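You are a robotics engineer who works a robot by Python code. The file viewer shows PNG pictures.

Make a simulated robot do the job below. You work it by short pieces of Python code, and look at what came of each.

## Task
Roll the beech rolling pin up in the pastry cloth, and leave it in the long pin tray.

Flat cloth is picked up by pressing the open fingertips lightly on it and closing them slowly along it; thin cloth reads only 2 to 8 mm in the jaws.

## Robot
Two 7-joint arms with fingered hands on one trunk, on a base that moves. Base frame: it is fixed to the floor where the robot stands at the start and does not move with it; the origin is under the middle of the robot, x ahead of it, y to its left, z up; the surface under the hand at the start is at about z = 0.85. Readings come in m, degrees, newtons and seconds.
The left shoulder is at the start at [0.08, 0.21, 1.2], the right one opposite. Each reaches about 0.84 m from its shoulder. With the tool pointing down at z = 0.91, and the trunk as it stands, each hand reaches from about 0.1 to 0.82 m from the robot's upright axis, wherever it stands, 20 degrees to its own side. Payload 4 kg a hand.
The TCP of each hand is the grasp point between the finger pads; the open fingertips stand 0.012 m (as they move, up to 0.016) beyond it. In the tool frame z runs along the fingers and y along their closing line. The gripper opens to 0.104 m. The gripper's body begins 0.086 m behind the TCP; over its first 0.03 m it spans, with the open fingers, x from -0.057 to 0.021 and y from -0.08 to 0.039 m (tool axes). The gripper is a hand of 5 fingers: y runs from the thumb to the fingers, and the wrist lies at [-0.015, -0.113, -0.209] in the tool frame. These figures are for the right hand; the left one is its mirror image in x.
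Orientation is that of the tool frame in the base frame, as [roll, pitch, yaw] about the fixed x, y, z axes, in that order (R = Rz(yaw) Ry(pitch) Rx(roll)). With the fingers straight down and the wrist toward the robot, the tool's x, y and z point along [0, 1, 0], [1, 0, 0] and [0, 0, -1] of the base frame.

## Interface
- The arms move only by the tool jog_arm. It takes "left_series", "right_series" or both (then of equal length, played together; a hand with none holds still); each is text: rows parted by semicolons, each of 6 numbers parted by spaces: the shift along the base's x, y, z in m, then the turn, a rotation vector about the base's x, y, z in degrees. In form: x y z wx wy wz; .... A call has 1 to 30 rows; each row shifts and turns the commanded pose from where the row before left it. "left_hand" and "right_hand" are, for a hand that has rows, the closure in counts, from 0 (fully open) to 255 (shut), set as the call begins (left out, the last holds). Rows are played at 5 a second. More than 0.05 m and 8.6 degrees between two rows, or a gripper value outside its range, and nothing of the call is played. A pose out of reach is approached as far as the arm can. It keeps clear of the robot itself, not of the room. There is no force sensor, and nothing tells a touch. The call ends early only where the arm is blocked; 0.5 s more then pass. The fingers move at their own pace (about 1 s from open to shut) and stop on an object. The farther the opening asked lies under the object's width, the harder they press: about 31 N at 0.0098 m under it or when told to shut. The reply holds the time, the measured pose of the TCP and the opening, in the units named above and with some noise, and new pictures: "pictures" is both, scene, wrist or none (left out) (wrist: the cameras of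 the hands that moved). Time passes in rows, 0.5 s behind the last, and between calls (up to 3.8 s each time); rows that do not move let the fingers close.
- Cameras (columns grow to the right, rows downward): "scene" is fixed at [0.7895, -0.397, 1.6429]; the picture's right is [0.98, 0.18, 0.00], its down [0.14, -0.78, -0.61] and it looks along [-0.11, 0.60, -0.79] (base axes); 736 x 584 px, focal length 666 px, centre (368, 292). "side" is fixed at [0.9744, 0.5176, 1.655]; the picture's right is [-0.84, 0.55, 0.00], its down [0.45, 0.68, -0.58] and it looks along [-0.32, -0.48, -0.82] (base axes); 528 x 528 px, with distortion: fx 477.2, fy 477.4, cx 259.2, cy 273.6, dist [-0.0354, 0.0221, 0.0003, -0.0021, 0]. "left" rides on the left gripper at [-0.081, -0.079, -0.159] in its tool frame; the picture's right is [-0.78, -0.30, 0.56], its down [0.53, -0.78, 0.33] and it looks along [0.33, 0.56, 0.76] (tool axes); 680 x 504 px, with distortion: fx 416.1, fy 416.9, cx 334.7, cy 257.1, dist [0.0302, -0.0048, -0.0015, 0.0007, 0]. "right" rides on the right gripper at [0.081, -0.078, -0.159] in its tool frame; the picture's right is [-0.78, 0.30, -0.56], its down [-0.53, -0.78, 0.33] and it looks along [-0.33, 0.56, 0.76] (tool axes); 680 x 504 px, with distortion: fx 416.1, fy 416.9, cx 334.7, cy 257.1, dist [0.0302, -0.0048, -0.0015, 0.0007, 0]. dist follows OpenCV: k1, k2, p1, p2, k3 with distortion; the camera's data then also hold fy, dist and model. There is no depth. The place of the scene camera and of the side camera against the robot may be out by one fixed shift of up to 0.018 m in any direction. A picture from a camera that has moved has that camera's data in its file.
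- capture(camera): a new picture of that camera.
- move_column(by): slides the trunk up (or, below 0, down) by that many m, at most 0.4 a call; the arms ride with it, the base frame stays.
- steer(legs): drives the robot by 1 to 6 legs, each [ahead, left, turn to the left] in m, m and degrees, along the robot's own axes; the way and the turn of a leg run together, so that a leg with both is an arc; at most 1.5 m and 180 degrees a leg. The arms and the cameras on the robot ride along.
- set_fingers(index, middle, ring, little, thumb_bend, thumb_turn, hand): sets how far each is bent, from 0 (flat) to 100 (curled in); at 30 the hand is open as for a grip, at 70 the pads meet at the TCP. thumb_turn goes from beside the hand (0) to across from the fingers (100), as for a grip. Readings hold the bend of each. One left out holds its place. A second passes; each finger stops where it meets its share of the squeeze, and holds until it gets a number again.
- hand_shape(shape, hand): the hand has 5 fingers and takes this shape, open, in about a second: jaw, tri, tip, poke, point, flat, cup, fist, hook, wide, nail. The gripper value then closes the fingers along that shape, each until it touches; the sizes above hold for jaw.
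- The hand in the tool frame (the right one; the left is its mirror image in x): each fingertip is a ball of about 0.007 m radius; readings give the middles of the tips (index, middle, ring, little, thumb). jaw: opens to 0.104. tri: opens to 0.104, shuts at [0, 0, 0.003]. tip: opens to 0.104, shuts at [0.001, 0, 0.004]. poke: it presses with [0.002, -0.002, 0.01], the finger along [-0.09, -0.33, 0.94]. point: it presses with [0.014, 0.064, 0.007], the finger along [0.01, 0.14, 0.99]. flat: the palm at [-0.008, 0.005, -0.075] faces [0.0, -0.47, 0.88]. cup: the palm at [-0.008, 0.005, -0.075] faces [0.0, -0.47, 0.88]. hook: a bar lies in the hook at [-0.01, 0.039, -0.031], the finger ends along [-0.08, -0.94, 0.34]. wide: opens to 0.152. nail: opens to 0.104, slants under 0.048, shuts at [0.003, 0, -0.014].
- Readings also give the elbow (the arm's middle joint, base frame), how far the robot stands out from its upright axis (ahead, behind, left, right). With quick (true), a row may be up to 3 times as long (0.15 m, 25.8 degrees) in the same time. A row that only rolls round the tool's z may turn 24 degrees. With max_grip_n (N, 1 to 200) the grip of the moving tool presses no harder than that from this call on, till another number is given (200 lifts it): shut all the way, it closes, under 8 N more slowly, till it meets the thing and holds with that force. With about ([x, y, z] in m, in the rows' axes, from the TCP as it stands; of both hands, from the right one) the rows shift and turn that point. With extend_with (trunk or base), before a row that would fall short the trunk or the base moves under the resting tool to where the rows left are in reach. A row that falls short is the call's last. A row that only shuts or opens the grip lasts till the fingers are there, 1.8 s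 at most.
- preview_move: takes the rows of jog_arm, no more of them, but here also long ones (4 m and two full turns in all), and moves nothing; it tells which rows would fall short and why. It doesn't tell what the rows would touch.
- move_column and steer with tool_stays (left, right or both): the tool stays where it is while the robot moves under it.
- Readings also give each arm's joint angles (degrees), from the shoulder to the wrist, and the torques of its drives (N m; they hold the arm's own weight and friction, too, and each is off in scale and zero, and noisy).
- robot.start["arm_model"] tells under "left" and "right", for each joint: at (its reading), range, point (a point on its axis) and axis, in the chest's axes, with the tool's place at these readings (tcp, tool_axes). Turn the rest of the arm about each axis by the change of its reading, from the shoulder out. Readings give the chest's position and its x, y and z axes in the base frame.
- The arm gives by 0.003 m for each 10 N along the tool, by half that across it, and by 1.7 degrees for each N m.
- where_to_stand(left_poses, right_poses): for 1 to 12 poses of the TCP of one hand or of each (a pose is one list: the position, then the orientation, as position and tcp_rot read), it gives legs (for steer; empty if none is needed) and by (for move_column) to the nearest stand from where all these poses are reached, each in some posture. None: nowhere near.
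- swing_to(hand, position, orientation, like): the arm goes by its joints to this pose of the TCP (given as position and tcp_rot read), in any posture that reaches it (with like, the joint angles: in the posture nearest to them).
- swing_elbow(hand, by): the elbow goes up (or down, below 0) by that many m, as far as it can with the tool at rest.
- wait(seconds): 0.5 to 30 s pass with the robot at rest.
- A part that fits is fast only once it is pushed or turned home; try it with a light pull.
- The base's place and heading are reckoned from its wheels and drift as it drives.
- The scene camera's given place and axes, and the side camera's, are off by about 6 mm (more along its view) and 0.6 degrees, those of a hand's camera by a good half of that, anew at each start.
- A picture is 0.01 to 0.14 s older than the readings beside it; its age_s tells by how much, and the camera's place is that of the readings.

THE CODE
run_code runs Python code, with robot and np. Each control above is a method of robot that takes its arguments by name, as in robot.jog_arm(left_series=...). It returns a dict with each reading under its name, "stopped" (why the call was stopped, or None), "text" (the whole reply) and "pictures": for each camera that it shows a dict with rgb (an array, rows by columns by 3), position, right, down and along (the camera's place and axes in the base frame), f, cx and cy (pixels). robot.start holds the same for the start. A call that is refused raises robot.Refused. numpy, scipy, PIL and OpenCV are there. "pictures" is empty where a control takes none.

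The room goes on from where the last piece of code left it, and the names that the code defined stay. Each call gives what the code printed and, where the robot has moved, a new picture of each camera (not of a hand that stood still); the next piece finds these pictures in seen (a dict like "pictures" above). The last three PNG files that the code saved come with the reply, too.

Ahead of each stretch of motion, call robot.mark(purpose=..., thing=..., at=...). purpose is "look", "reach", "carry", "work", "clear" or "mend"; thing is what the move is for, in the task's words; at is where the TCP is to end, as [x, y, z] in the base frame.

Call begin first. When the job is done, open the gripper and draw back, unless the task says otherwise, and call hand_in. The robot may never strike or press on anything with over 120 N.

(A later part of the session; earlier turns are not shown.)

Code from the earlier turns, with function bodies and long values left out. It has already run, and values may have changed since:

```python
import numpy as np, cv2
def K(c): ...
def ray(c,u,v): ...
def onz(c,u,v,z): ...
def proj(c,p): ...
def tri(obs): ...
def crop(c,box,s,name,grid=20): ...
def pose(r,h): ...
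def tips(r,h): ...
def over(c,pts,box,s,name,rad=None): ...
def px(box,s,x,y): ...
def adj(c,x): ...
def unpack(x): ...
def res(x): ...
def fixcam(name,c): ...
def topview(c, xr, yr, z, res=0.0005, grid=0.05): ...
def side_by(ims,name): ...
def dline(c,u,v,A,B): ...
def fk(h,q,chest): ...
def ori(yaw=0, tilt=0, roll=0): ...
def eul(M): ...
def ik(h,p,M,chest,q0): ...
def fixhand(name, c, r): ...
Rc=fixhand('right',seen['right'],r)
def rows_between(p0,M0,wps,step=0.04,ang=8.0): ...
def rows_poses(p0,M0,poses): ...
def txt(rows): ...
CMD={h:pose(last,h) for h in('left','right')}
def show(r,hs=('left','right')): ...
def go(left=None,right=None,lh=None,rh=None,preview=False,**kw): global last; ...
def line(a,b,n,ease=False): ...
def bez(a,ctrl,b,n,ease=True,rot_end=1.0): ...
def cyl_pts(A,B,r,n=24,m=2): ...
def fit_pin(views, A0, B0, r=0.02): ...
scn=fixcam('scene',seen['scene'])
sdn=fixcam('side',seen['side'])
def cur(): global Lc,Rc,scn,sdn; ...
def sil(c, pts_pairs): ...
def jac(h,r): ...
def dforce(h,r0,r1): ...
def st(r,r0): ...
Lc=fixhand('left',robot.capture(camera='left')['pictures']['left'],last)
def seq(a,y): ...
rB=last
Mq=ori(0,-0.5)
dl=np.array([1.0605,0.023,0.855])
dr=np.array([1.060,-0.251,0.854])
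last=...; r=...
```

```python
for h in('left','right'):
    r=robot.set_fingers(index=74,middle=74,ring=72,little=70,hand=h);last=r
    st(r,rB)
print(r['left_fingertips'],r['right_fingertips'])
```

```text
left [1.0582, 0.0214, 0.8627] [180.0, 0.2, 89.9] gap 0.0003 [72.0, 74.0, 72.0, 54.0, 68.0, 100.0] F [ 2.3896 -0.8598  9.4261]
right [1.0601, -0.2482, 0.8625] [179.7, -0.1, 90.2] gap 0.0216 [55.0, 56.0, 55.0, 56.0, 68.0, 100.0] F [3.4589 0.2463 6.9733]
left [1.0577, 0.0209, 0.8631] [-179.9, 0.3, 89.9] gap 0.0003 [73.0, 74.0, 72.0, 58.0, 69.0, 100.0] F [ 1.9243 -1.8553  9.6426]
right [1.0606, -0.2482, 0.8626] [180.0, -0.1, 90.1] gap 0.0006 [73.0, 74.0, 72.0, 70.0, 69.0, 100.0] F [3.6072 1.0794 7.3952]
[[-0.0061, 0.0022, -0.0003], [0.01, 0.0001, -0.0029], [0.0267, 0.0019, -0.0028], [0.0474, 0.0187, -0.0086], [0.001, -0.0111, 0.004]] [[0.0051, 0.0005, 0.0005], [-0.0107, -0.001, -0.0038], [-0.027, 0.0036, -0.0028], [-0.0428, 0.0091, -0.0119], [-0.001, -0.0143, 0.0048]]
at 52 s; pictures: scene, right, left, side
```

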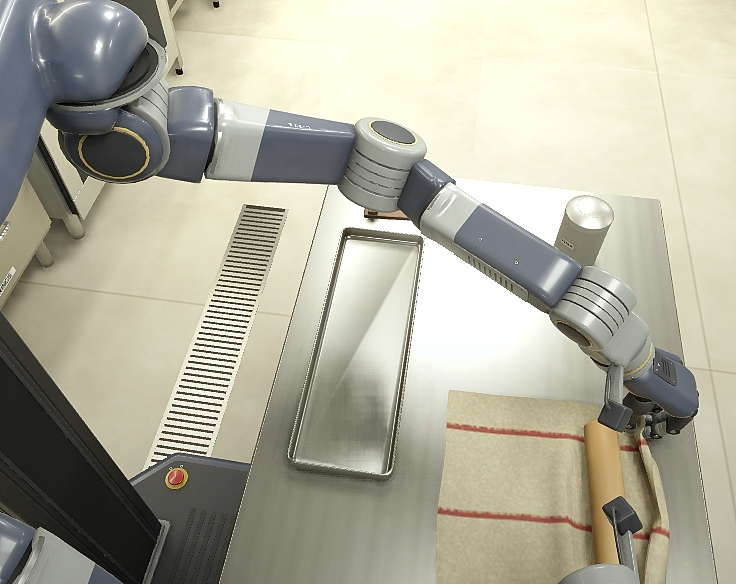

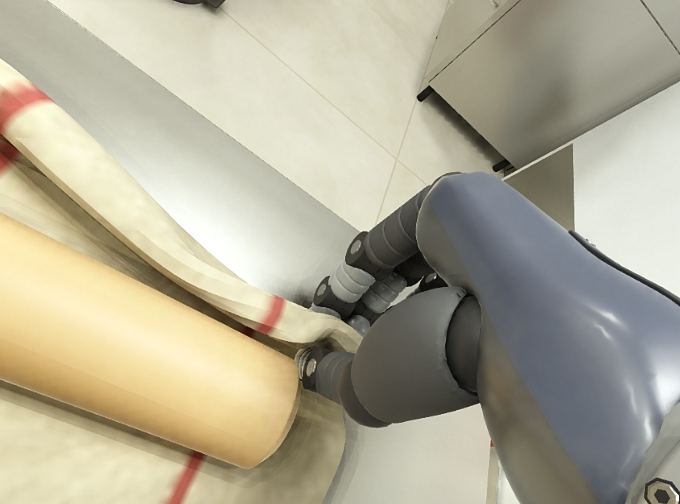

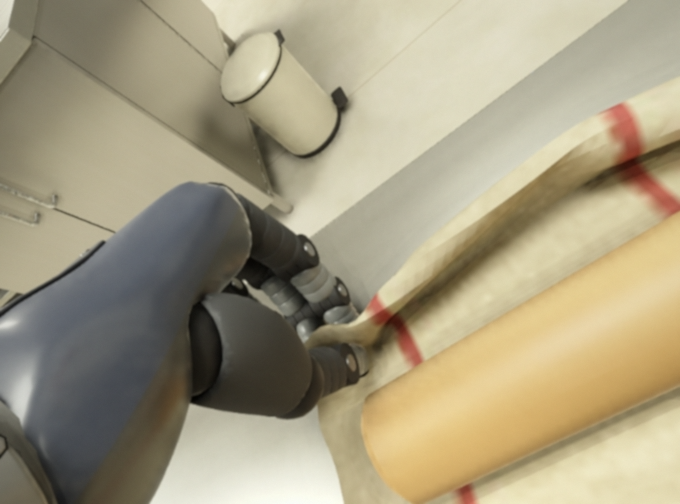

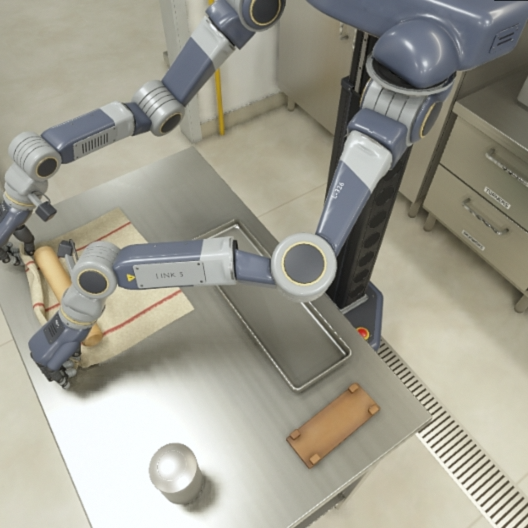

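```python
a,b=CMD['left'],CMD['right']
r=go(left=[(a[0]+[0,0,0.004],Mq)]*2,right=[(b[0]+[0,0,0.004],Mq)]*2,lh=255,rh=255,max_grip_n=20);st(r,rB);print(r['left_fingertips'],r['right_fingertips'])
ul=np.array([1.058,0.025,0.887]);ur=np.array([1.060,-0.252,0.887])
r=go(left=line(CMD['left'],(ul,ori(0,4)),3),right=line(CMD['right'],(ur,ori(0,4)),3));st(r,rB);print(r['left_fingertips'],r['right_fingertips'])
```

```text
left [1.0592, 0.0224, 0.8624] [-179.8, 0.0, 90.1] gap 0.0002 [69.0, 71.0, 71.0, 72.0, 70.0, 100.0] F [-0.1528 -0.2556  3.6053]
right [1.0592, -0.2488, 0.8635] [-179.7, -0.1, 90.1] gap 0.0 [69.0, 71.0, 72.0, 72.0, 70.0, 100.0] F [0.2214 0.511  5.0602]
[[-0.0057, 0.0097, 0.0034], [0.0107, 0.0021, 0.0037], [0.0269, 0.0004, 0.0], [0.0426, 0.003, -0.0122], [-0.001, -0.0058, 0.0031]] [[0.0055, 0.0089, 0.0042], [-0.0109, 0.0043, 0.0041], [-0.0279, 0.0008, -0.0001], [-0.0414, 0.0035, -0.0128], [-0.0002, -0.0058, 0.0043]]
left [1.0559, 0.0257, 0.8883] [175.7, -0.1, 90.0] gap 0.0002 [69.0, 71.0, 71.0, 71.0, 70.0, 100.0] F [-1.2695  0.0122  1.3511]
right [1.057, -0.2519, 0.887] [176.2, 0.3, 90.1] gap 0.0 [70.0, 71.0, 71.0, 72.0, 70.0, 100.0] F [-0.0634  0.4177 -0.0064]
[[-0.0076, 0.0105, 0.0024], [0.0092, 0.0022, 0.0042], [0.0273, 0.002, -0.0001], [0.0426, 0.0045, -0.0119], [-0.0021, -0.0038, 0.002]] [[0.0058, 0.0082, 0.0032], [-0.0118, 0.0037, 0.0038], [-0.0279, 0.0008, -0.0001], [-0.0414, 0.0035, -0.0128], [0.0003, -0.0045, 0.0028]]
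at 54 s; pictures: scene, right, left, side
```

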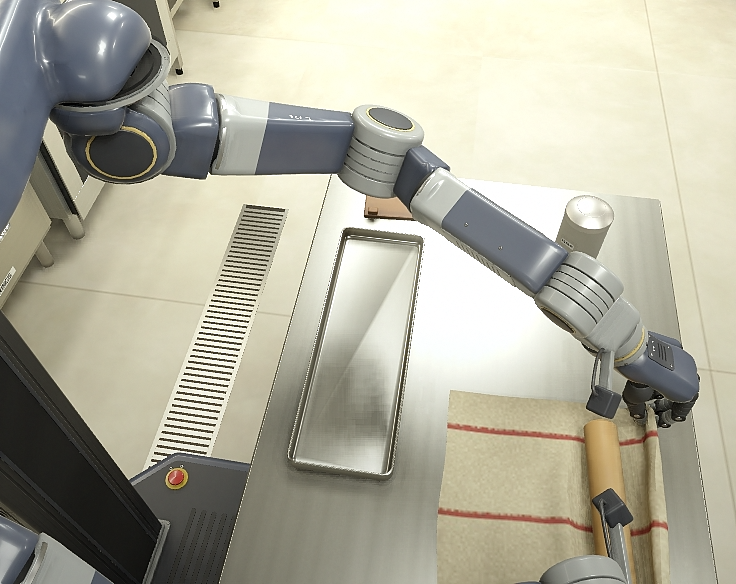

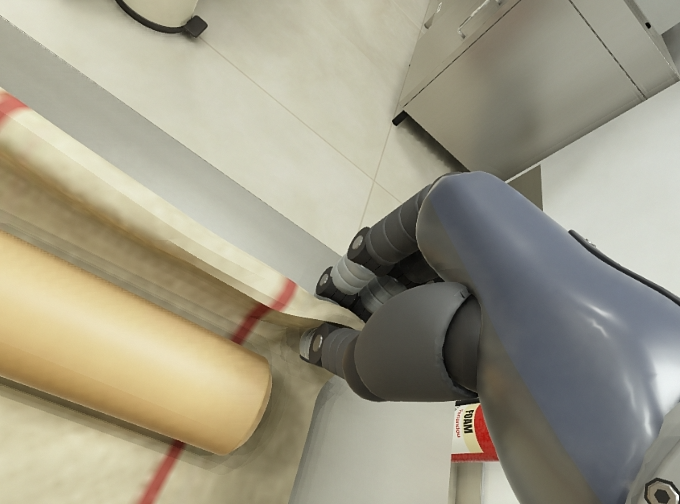

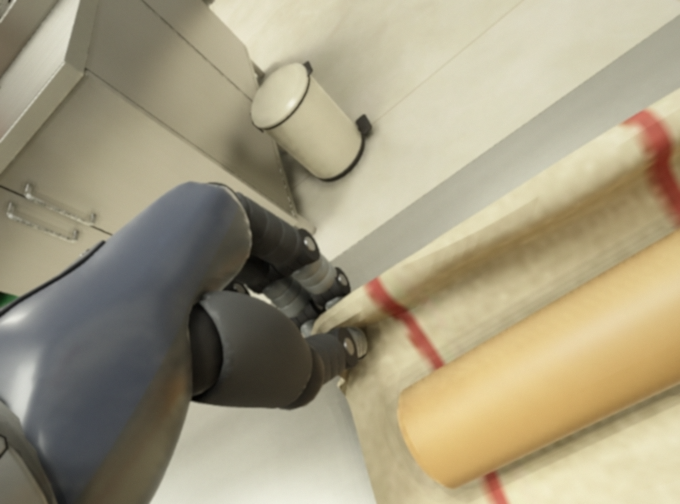

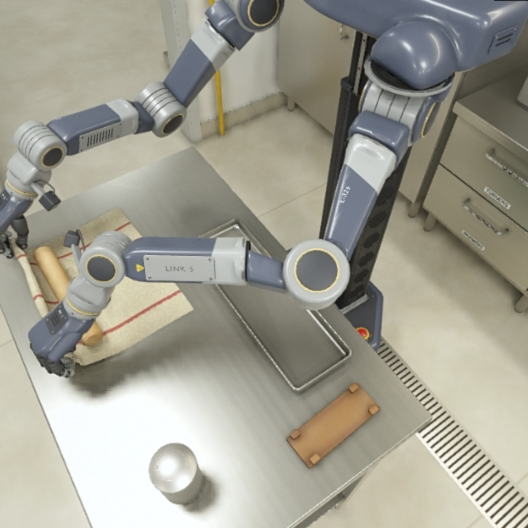

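```python
robot.mark(purpose='work',thing='pastry cloth',at=[0.96,0.025,0.908])
Mf=ori(0,15)
pl=bez(CMD['left'],[[1.045,0.025,0.915],[1.0,0.025,0.915]],([0.961,0.024,0.908],Mf),11)
pr=bez(CMD['right'],[[1.048,-0.252,0.915],[1.01,-0.253,0.915]],([0.974,-0.254,0.908],Mf),11)
r=go(left=pl,right=pr);st(r,rB)
```

```text
left [0.9597, 0.0233, 0.9096] [165.1, 0.3, 90.1] gap 0.0002 [69.0, 71.0, 71.0, 71.0, 70.0, 100.0] F [ 1.7579 -0.7315 -1.0291]
right [0.9723, -0.2531, 0.9086] [165.2, 0.3, 90.0] gap 0.0 [70.0, 71.0, 71.0, 72.0, 70.0, 100.0] F [-3.0387 -0.0784  3.022 ]
at 57 s; pictures: scene, right, left, side
```

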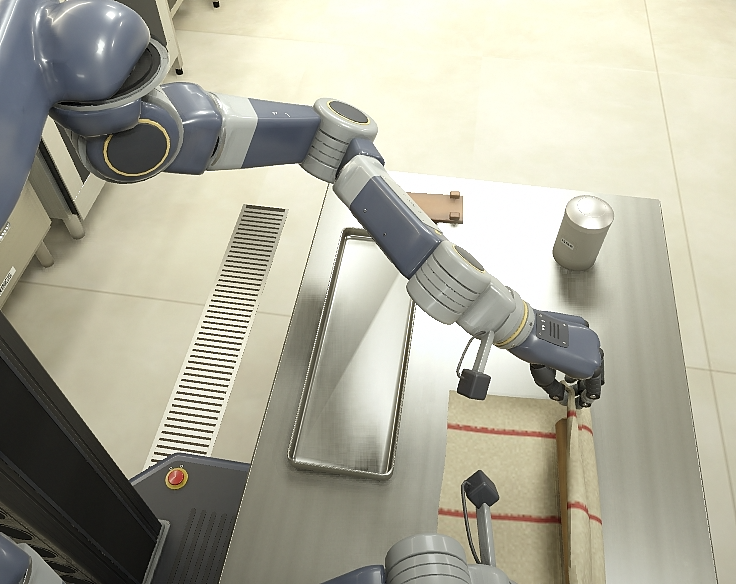

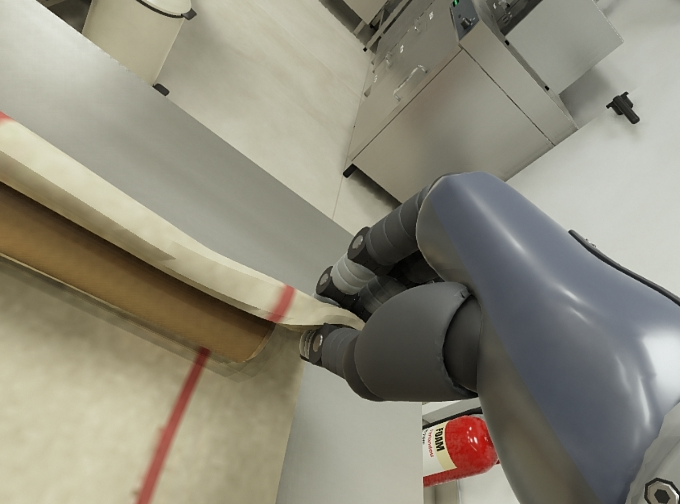

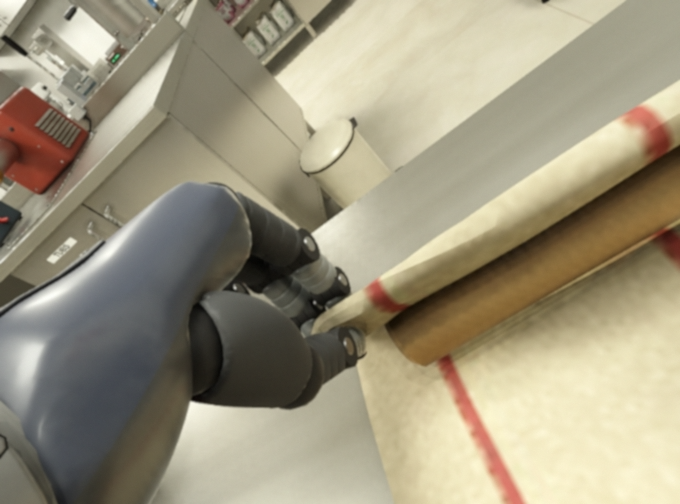

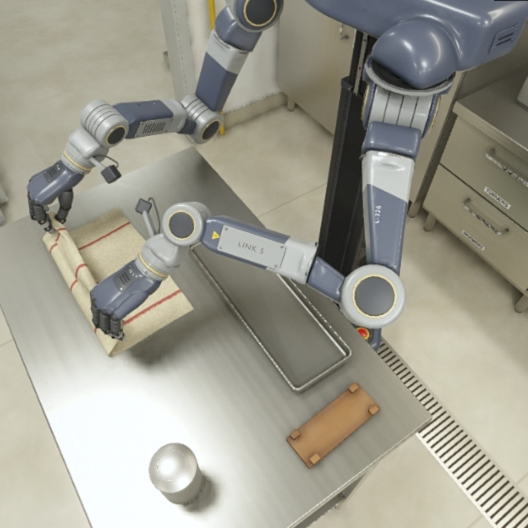

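```python
cur()
crop(sdn,(20,190,220,370),7,'a.png')
crop(scn,(500,360,660,584),6,'b.png')
side_by([topview(Lc,(0.88,1.06),(-0.15,0.1),0.872,0.0003,0.02),topview(Rc,(0.88,1.06),(-0.32,-0.07),0.872,0.0003,0.02)],'c.png')
print('fold mid',tri([(Lc,637,112),(Rc,3,117),(scn,572,503)]))
```

```text
fold mid (array([ 0.9608, -0.1143,  0.9257]), [0.0022, 0.0044, 0.0034])
at 57 s; pictures: a.png, b.png, c.png
```

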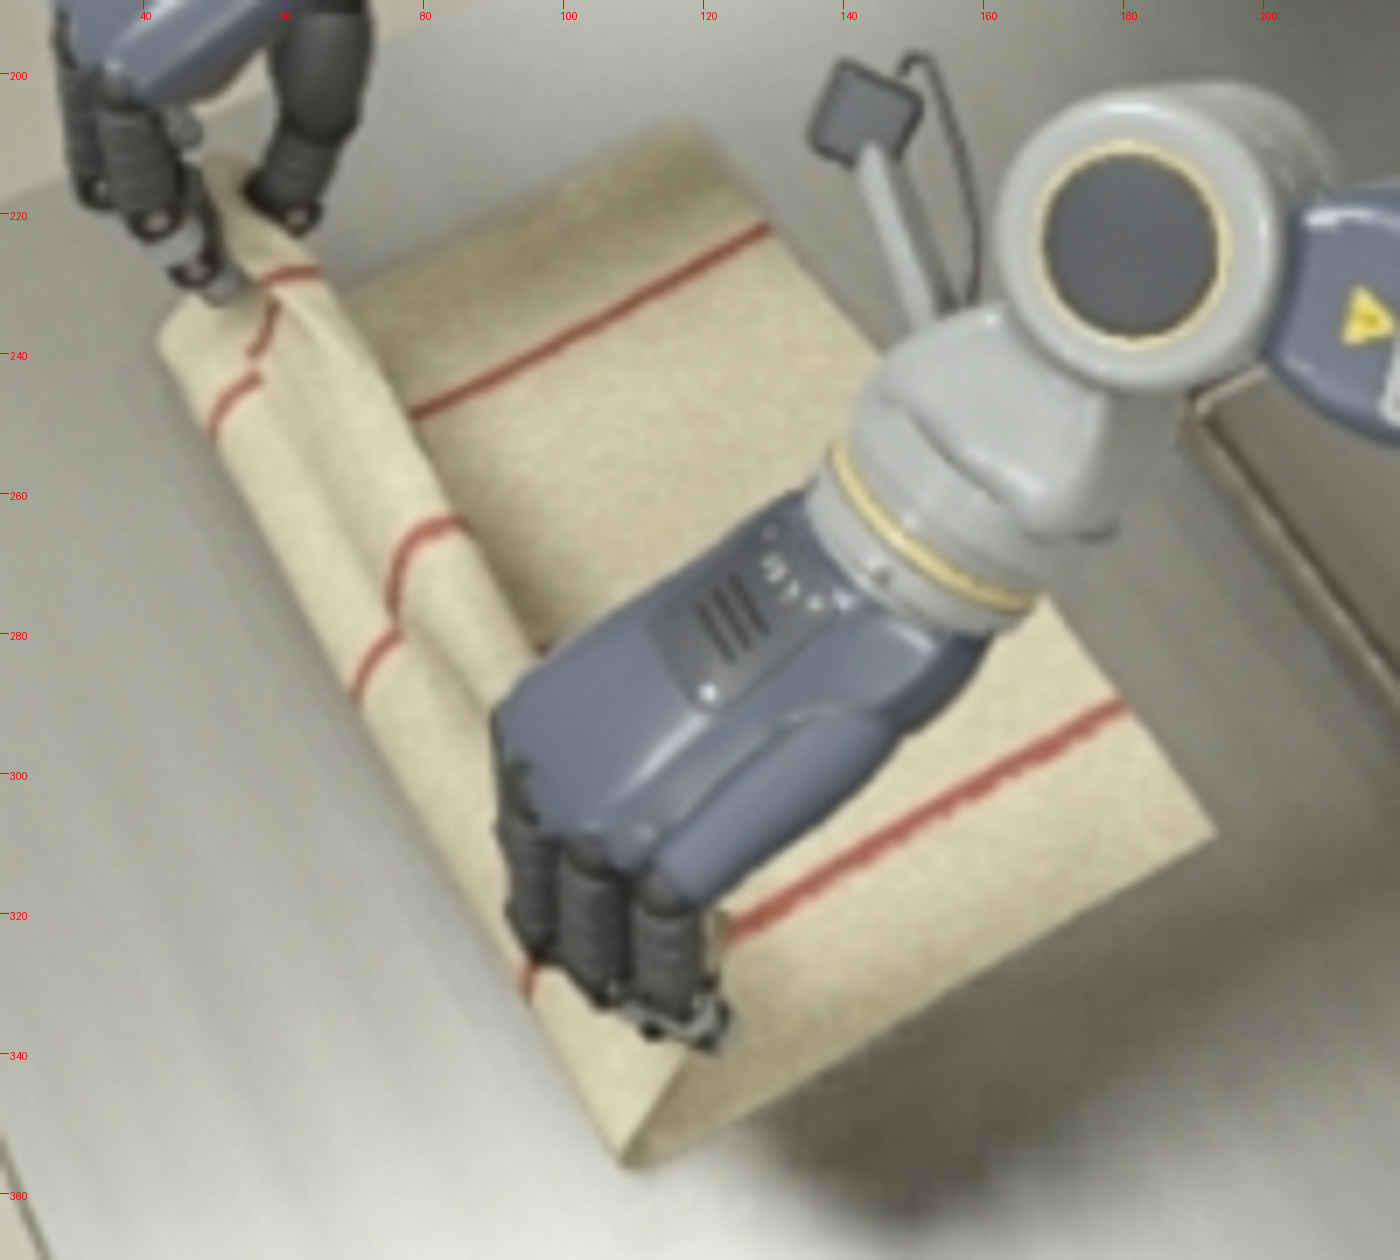

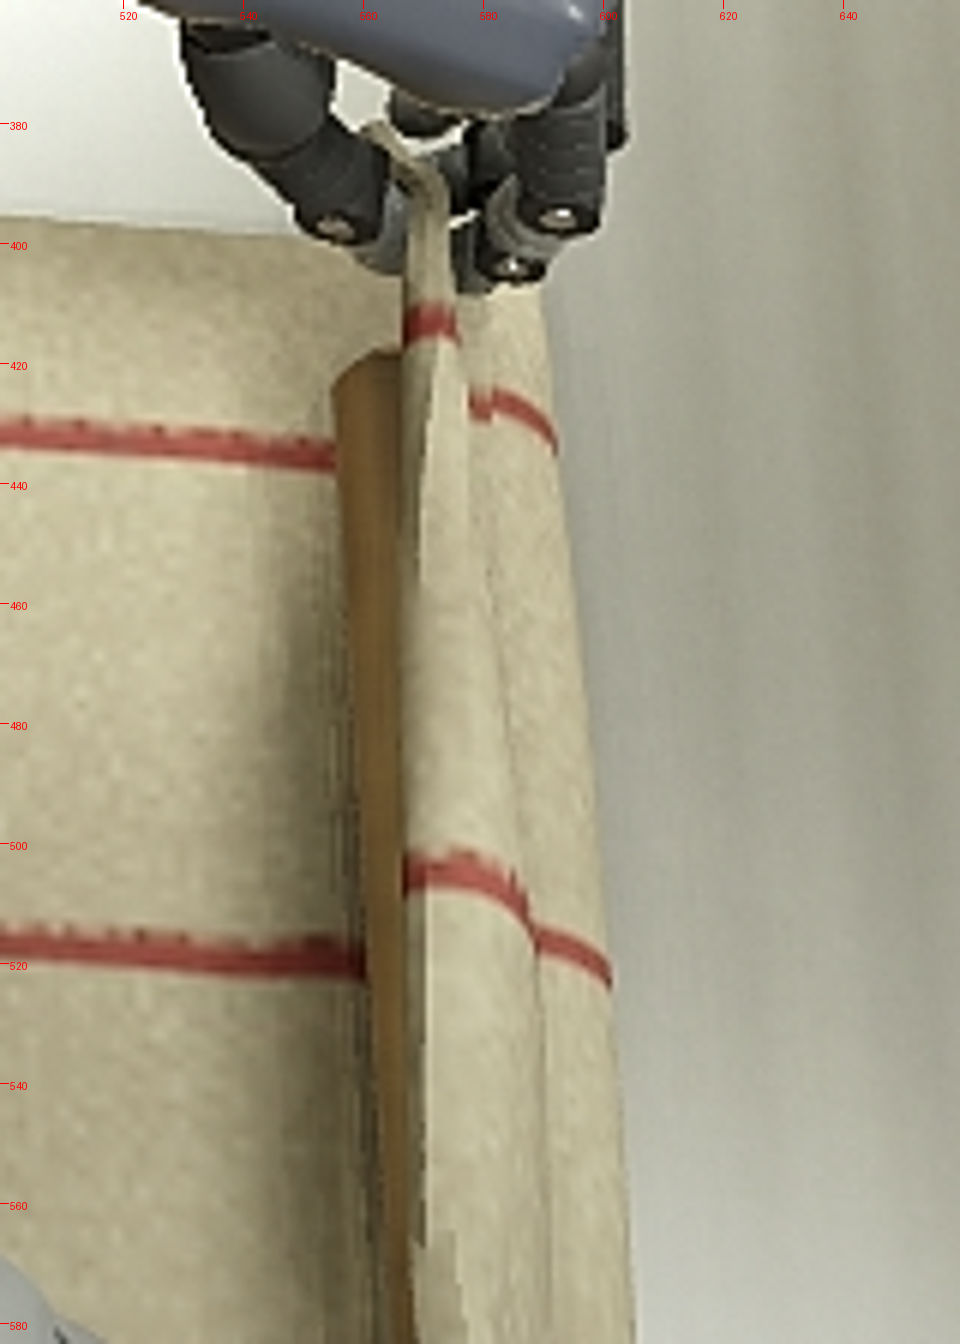

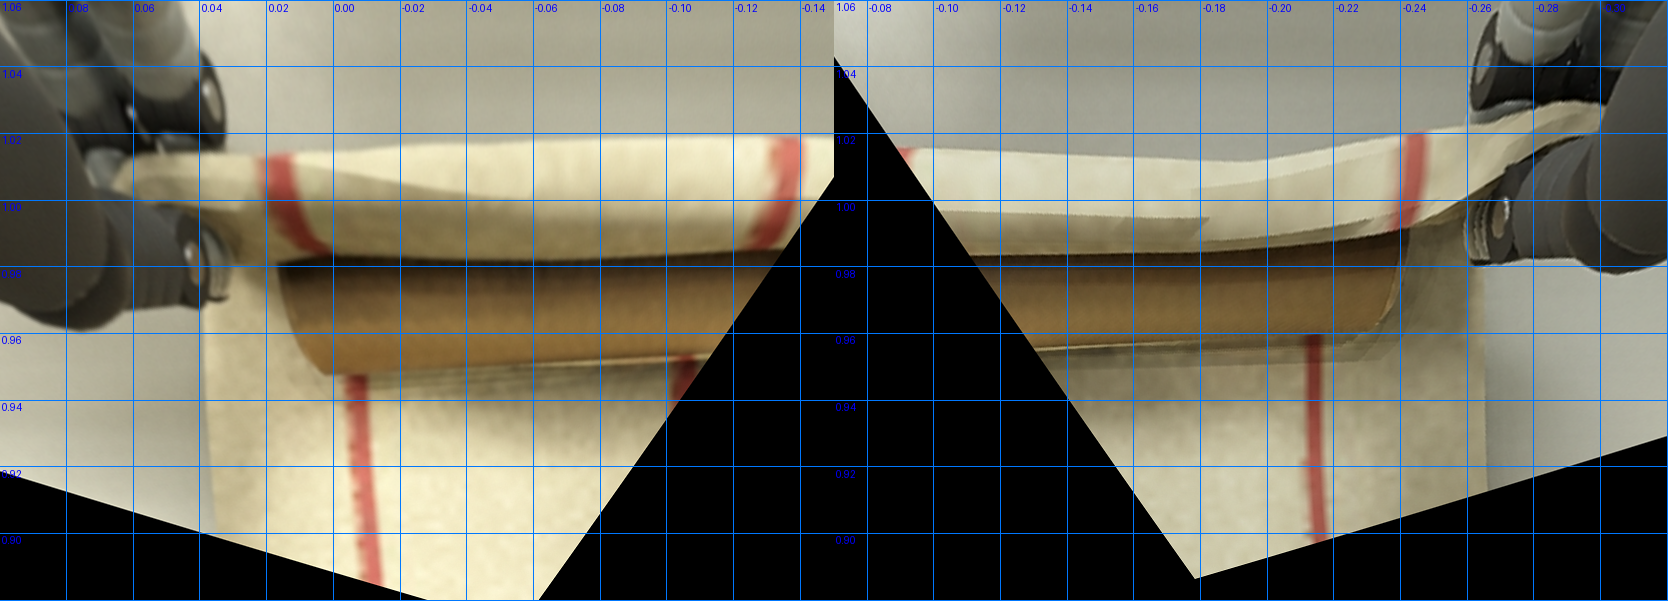

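```python
robot.mark(purpose='work',thing='pastry cloth',at=[0.915,0.025,0.912])
a,b=CMD['left'],CMD['right']
Mg=ori(0,5)
r=go(left=line(a,(a[0]+[-0.046,0.002,0.002],Mg),4),right=line(b,(b[0]+[-0.046,0,0.002],Mg),4),lh=135,rh=135,max_grip_n=30);st(r,rB)
```

```text
left [0.9117, 0.0267, 0.9098] [174.9, -0.1, 90.1] gap 0.0486 [51.0, 51.0, 51.0, 51.0, 50.0, 100.0] F [-0.7043 -0.054   1.6454]
right [0.9248, -0.2512, 0.9107] [175.0, 0.1, 90.0] gap 0.0486 [51.0, 51.0, 51.0, 51.0, 52.0, 100.0] F [-0.8169 -0.1233  2.6884]
at 59 s; pictures: scene, right, left, side
```

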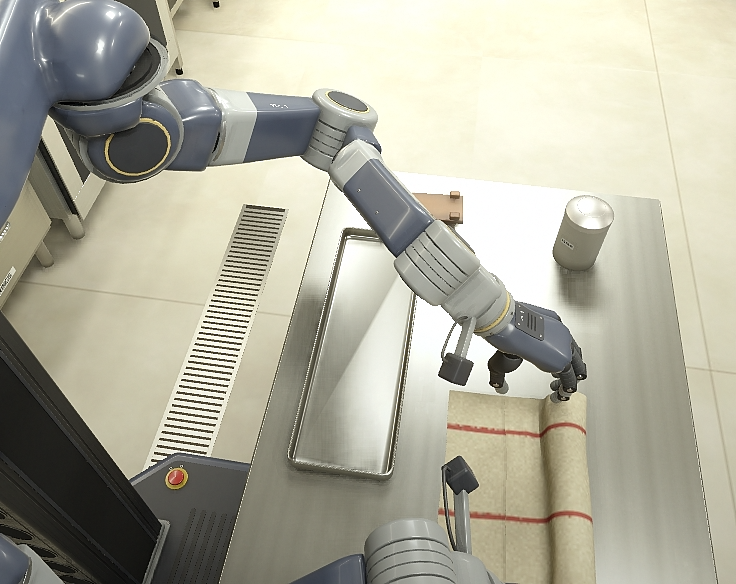

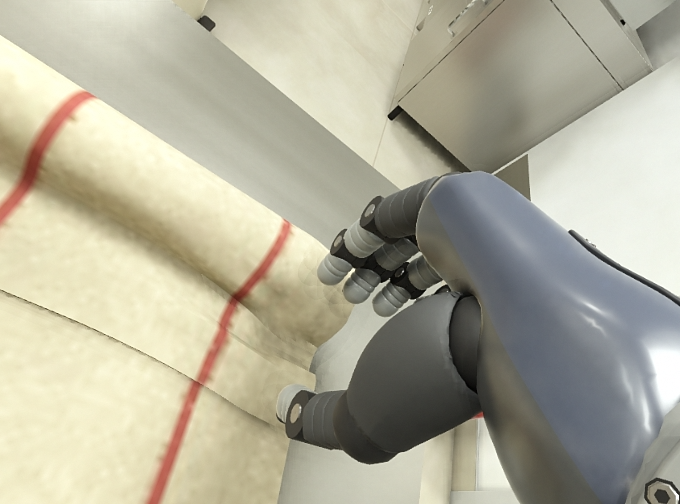

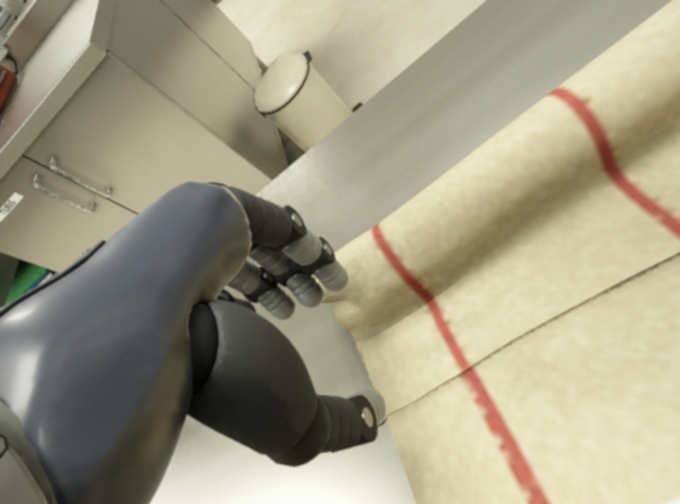

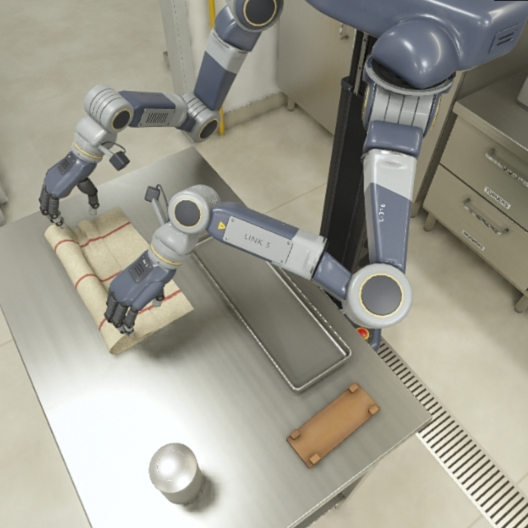

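```python
cur()
side_by([topview(scn,(0.78,1.06),(-0.2,0.1),0.853,0.0004,0.02),topview(sdn,(0.78,1.06),(-0.33,0.1),0.853,0.0004,0.02)],'a.png')
side_by([topview(Lc,(0.84,1.04),(-0.15,0.1),0.853,0.0003,0.02),topview(Rc,(0.84,1.04),(-0.32,-0.07),0.853,0.0003,0.02)],'b.png')
crop(sdn,(20,190,220,370),7,'c.png')
def profile(c,y0,uv):
    out=[]
    for u,v in uv:
        o,rr=ray(c,u,v);out.append(o+rr*(y0-o[1])/rr[1])
    return np.array(out)
def stripe(c,box):
    im=c['rgb'].astype(float)[box[1]:box[3],box[0]:box[2]]
    m=np.clip(im[...,0]/(im[...,1]+1)-1.3,0,None)
    return m
m=stripe(scn,(440,490,610,535));uv=[]
for j in range(0,m.shape[1],4):
    if m[:,j].sum()>0.3: uv.append((440+j,490+(m[:,j]*np.arange(m.shape[0])).sum()/m[:,j].sum()))
print(profile(scn,-0.1095,uv)[:,[0,2]].T)
```

```text
[[0.8243 0.8291 0.8339 0.8388 0.8623 0.8668 0.8716 0.8761 0.8804 0.8852
  0.8897 0.8942 0.8988 0.9034 0.9079 0.9125 0.9173 0.9215 0.926  0.9304
  0.9348 0.939  0.943  0.9463 0.9484 0.9514 0.9547 0.9585 0.9624 0.9664
  0.9706 0.9751 0.98   0.9852]
 [0.8269 0.8273 0.8286 0.827  0.8318 0.8345 0.8336 0.8359 0.839  0.8382
  0.8396 0.841  0.842  0.8423 0.8434 0.8437 0.8431 0.8454 0.8462 0.8475
  0.8486 0.8507 0.8535 0.8592 0.871  0.8777 0.8825 0.8852 0.8874 0.889
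  0.8897 0.8892 0.8873 0.8839]]
at 59 s; pictures: a.png, b.png, c.png
```

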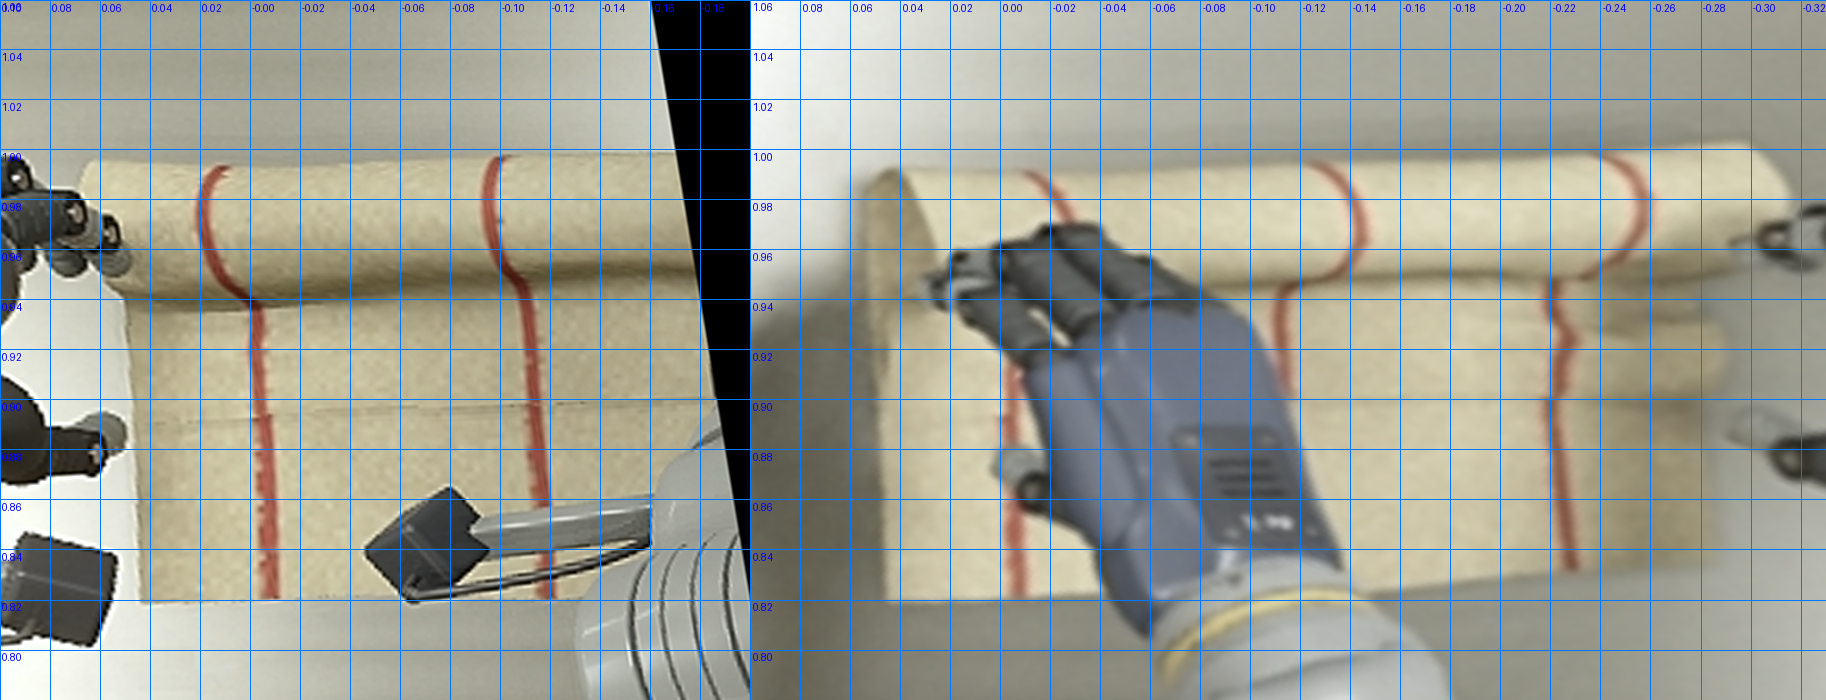

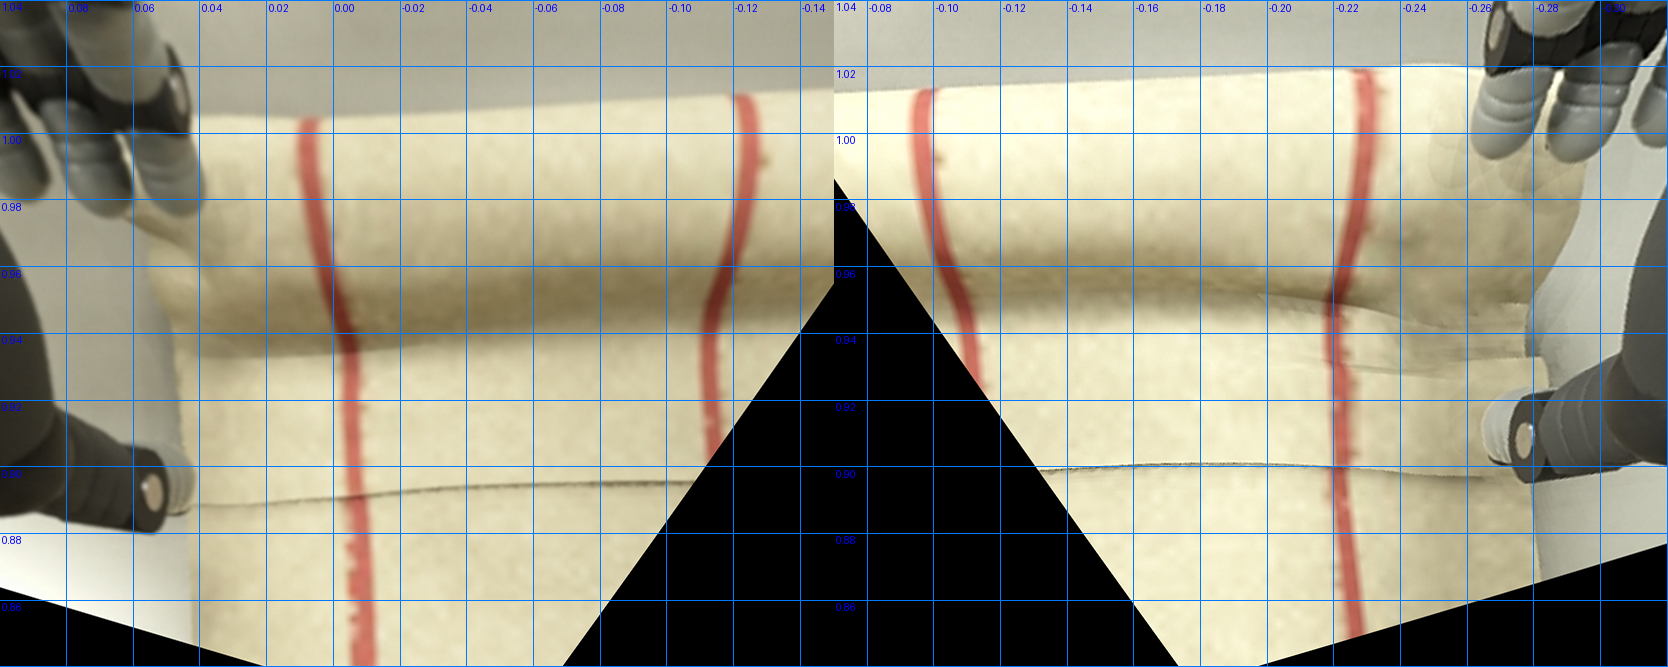

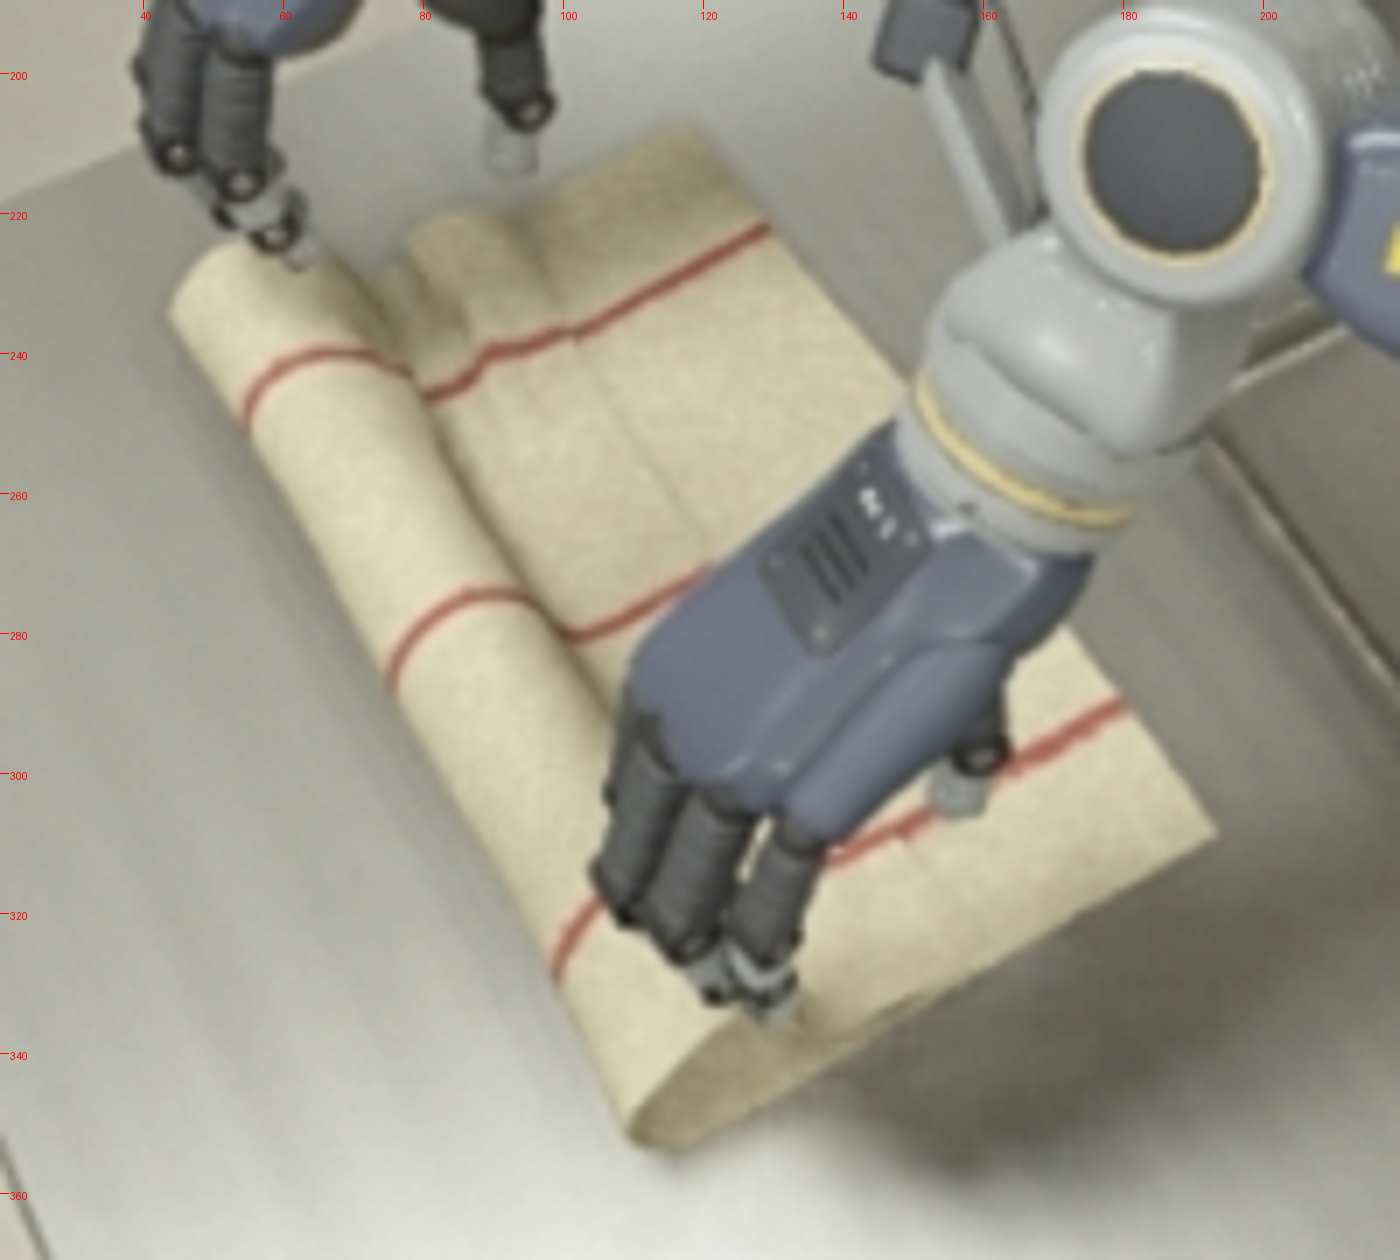

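```python
ch=np.array(last['chest position'])
qL=np.array(last['left_joint angles']);qR=np.array(last['right_joint angles'])
for p,M in [([0.80,0.28,1.05],ori(10,25)),([0.82,0.26,1.03],ori(-10,20)),([0.84,0.24,1.02],ori(-15,15))]:
    q,e,pts=ik('left',np.array(p),M,ch,qL);print(p,np.round(q),round(e,1),'elbow',pts[3],'wrist',pts[5])
YAW=2.8;Mr=ori(YAW,28)
for c in (ch,ch+[-0.1,0,0]):
  q=qR
  for p,M in [([0.9,-0.1,0.95],Mr),([0.9,-0.1,0.835],Mr),([1.01,-0.095,0.835],Mr),([0.85,-0.1,0.84],Mr),([0.75,-0.108,0.845],Mr),([0.82,-0.115,0.88],ori(YAW,0)),([0.695,0.1,0.88],ori(0,0))]:
    q,e,pts=ik('right',np.array(p),M,c,q);print(p,np.round(q),round(e,1),'elbow',pts[3],'wrist',pts[5])
rw=rows_between(*CMD['right'],[([0.91,-0.2,0.96],ori(YAW,15)),([0.9,-0.1,0.95],Mr),([0.9,-0.1,0.835],Mr),([1.01,-0.095,0.835],Mr),([0.745,-0.108,0.845],Mr),([0.80,-0.11,0.95],ori(YAW,10)),([0.82,-0.115,0.88],ori(YAW,0))],step=0.1,ang=20)
print(robot.preview_move(right_series=txt(rw))['text'])
```

```text
[0.8, 0.28, 1.05] [104.  62. -77. 127.  47. -59.  27.] 0.0 elbow [0.3561 0.3503 1.0555] wrist [0.609  0.2616 1.1916]
[0.82, 0.26, 1.03] [ 94.  53. -65. 114.  67. -67.  -7.] 0.0 elbow [0.404  0.3328 1.0128] wrist [0.6471 0.3057 1.1877]
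[0.84, 0.24, 1.02] [ 86.  56. -65. 109.  68. -70.  -7.] 0.0 elbow [0.4394 0.3466 1.0276] wrist [0.6857 0.2969 1.1927]
[0.9, -0.1, 0.95] [  1.  26. -48. 102. -26. -72.  46.] 0.0 elbow [ 0.5579 -0.3362  0.9243] wrist [ 0.7026 -0.1247  1.0815]
[0.9, -0.1, 0.835] [  4.  14. -50.  88. -40. -53.  58.] 0.0 elbow [ 0.5006 -0.3391  0.9065] wrist [ 0.7026 -0.1247  0.9665]
[1.01, -0.095, 0.835] [ -2.  34. -45.  65. -30. -46.  62.] 0.0 elbow [ 0.5958 -0.3266  0.9434] wrist [ 0.8126 -0.1197  0.9665]
[0.85, -0.1, 0.84] [ -0.   4. -45.  97. -46. -54.  55.] 0.0 elbow [ 0.4484 -0.3334  0.9001] wrist [ 0.6526 -0.1247  0.9715]
[0.75, -0.108, 0.845] [ -6. -16. -43. 110. -61. -54.  58.] 0.0 elbow [ 0.3461 -0.3425  0.9155] wrist [ 0.5526 -0.1327  0.9765]
[0.82, -0.115, 0.88] [-10.  22. -30. 103. -11. -92.  35.] 0.0 elbow [ 0.5374 -0.3129  0.916 ] wrist [ 0.7075 -0.1356  1.0892]
[0.695, 0.1, 0.88] [ -50.   41.  -33.   78.  -15. -104.   73.] 0.0 elbow [ 0.5666 -0.187   0.9621] wrist [0.5816 0.0849 1.0892]
[0.9, -0.1, 0.95] [ -2.  39. -41.  81. -18. -62.  46.] 0.0 elbow [ 0.5177 -0.3271  0.9581] wrist [ 0.7026 -0.1247  1.0815]
[0.9, -0.1, 0.835] [ -2.  31. -43.  68. -31. -46.  60.] 0.0 elbow [ 0.4834 -0.3282  0.9363] wrist [ 0.7026 -0.1247  0.9665]
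[1.01, -0.095, 0.835] [-12.  52. -39.  33. -28. -31.  68.] 0.0 elbow [ 0.5653 -0.2863  1.0043] wrist [ 0.8126 -0.1197  0.9665]
[0.85, -0.1, 0.84] [ -2.  22. -41.  80. -35. -50.  56.] 0.0 elbow [ 0.439  -0.329   0.9166] wrist [ 0.6526 -0.1247  0.9715]
[0.75, -0.108, 0.845] [ -1.   3. -42.  99. -45. -53.  53.] 0.0 elbow [ 0.3415 -0.3326  0.8999] wrist [ 0.5526 -0.1327  0.9765]
[0.82, -0.115, 0.88] [ -8.  36. -28.  82.  -3. -83.  33.] 0.0 elbow [ 0.504  -0.3066  0.9488] wrist [ 0.7075 -0.1356  1.0892]
[0.695, 0.1, 0.88] [-42.  48. -33.  65. -10. -93.  66.] 0.0 elbow [ 0.5045 -0.1869  0.9866] wrist [0.5816 0.0849 1.0892]
every row is in reach
right fingertips at the last pose, as now bent (base frame): [[0.85, -0.106, 0.876], [0.85, -0.123, 0.876], [0.851, -0.139, 0.88], [0.854, -0.153, 0.892], [0.786, -0.115, 0.877]]
at 59 s; pictures: scene, side
```

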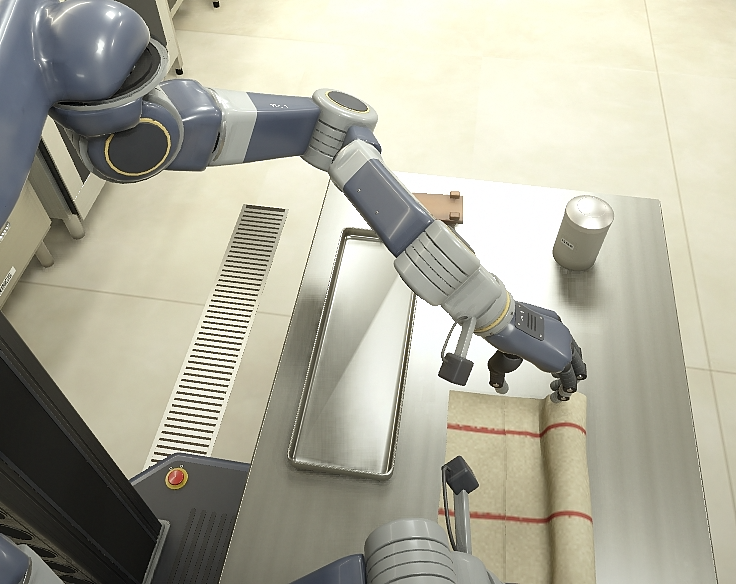

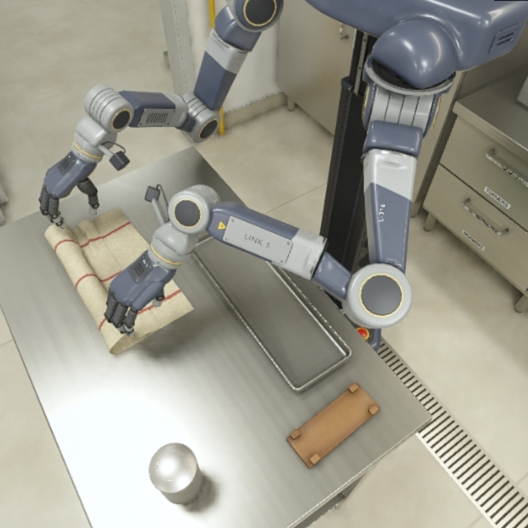

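```python
robot.mark(purpose='clear',thing='pastry cloth',at=[0.925,-0.251,0.98])
r=robot.move_column(by=0.07);last=r;show(r)
CMD={h:pose(last,h) for h in('left','right')}
robot.mark(purpose='reach',thing='beech rolling pin in the pastry cloth',at=[0.90,-0.098,0.94])
pl=bez(CMD['left'],[[0.88,0.16,1.03]],([0.80,0.27,1.07],ori(0,20)),9)
pr=bez(CMD['right'],[[0.92,-0.22,0.98]],([0.90,-0.098,0.94],Mr),9)
r=go(left=pl,right=pr);show(r)
r=robot.hand_shape(shape='flat',hand='right');last=r
print(r['right_bend'],r['right_fingertips']);print(tips(r,'right'))
```

```text
t 60.7 stopped None chest [0.3643, -0.1082, 1.2708]
left [0.9114, 0.0272, 0.9803] [174.9, -0.1, 90.2] gap 0.0486 elbow [0.62, 0.2914, 1.1271] 
   q [42.3, 61.3, -85.5, 100.2, 27.4, -74.5, 57.0] tq [0.35, 12.95, 6.49, 2.92, -0.57, 0.43, -0.05] 
   bend [51.0, 51.0, 51.0, 51.0, 50.0, 100.0]
right [0.9248, -0.2508, 0.9807] [175.0, 0.2, 90.0] gap 0.0488 elbow [0.5723, -0.3732, 1.0063] 
   q [18.1, 31.2, -35.5, 97.4, 4.4, -82.7, 20.8] tq [-0.63, 7.84, 1.5, 4.26, -0.32, 0.76, 0.03] 
   bend [51.0, 51.0, 51.0, 51.0, 52.0, 100.0]
t 63.6 stopped None chest [0.3622, -0.1071, 1.2699]
left [0.8005, 0.2691, 1.0713] [160.2, 0.3, 89.7] gap 0.0486 elbow [0.3475, 0.3431, 1.1167] 
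   q [106.5, 59.9, -82.7, 121.2, 58.2, -54.4, 9.6] tq [0.34, 10.09, 5.91, 2.27, -0.13, 1.06, 0.01] 
   bend [51.0, 51.0, 51.0, 51.0, 50.0, 100.0]
right [0.901, -0.099, 0.9399] [152.2, 0.2, 92.7] gap 0.0488 elbow [0.5121, -0.336, 0.9792] 
   q [1.9, 16.4, -47.2, 93.5, -35.6, -58.8, 52.4] tq [-0.03, 6.11, 0.94, 4.78, -1.06, 0.73, -0.06] 
   bend [51.0, 51.0, 51.0, 51.0, 52.0, 100.0]
[1.0, 2.0, 3.0, 7.0, 32.0, 5.0] [[0.0103, 0.095, -0.023], [-0.0106, 0.1026, -0.017], [-0.0317, 0.0947, -0.0204], [-0.0544, 0.0721, -0.0315], [0.0472, 0.0534, -0.0478]]
[[ 0.9738 -0.085   1.0048]
 [ 0.9843 -0.1055  1.0031]
 [ 0.9768 -0.1269  1.0025]
 [ 0.9527 -0.1508  1.0019]
 [ 0.9238 -0.0504  1.0072]]
at 65 s; pictures: scene, right, left, side
```

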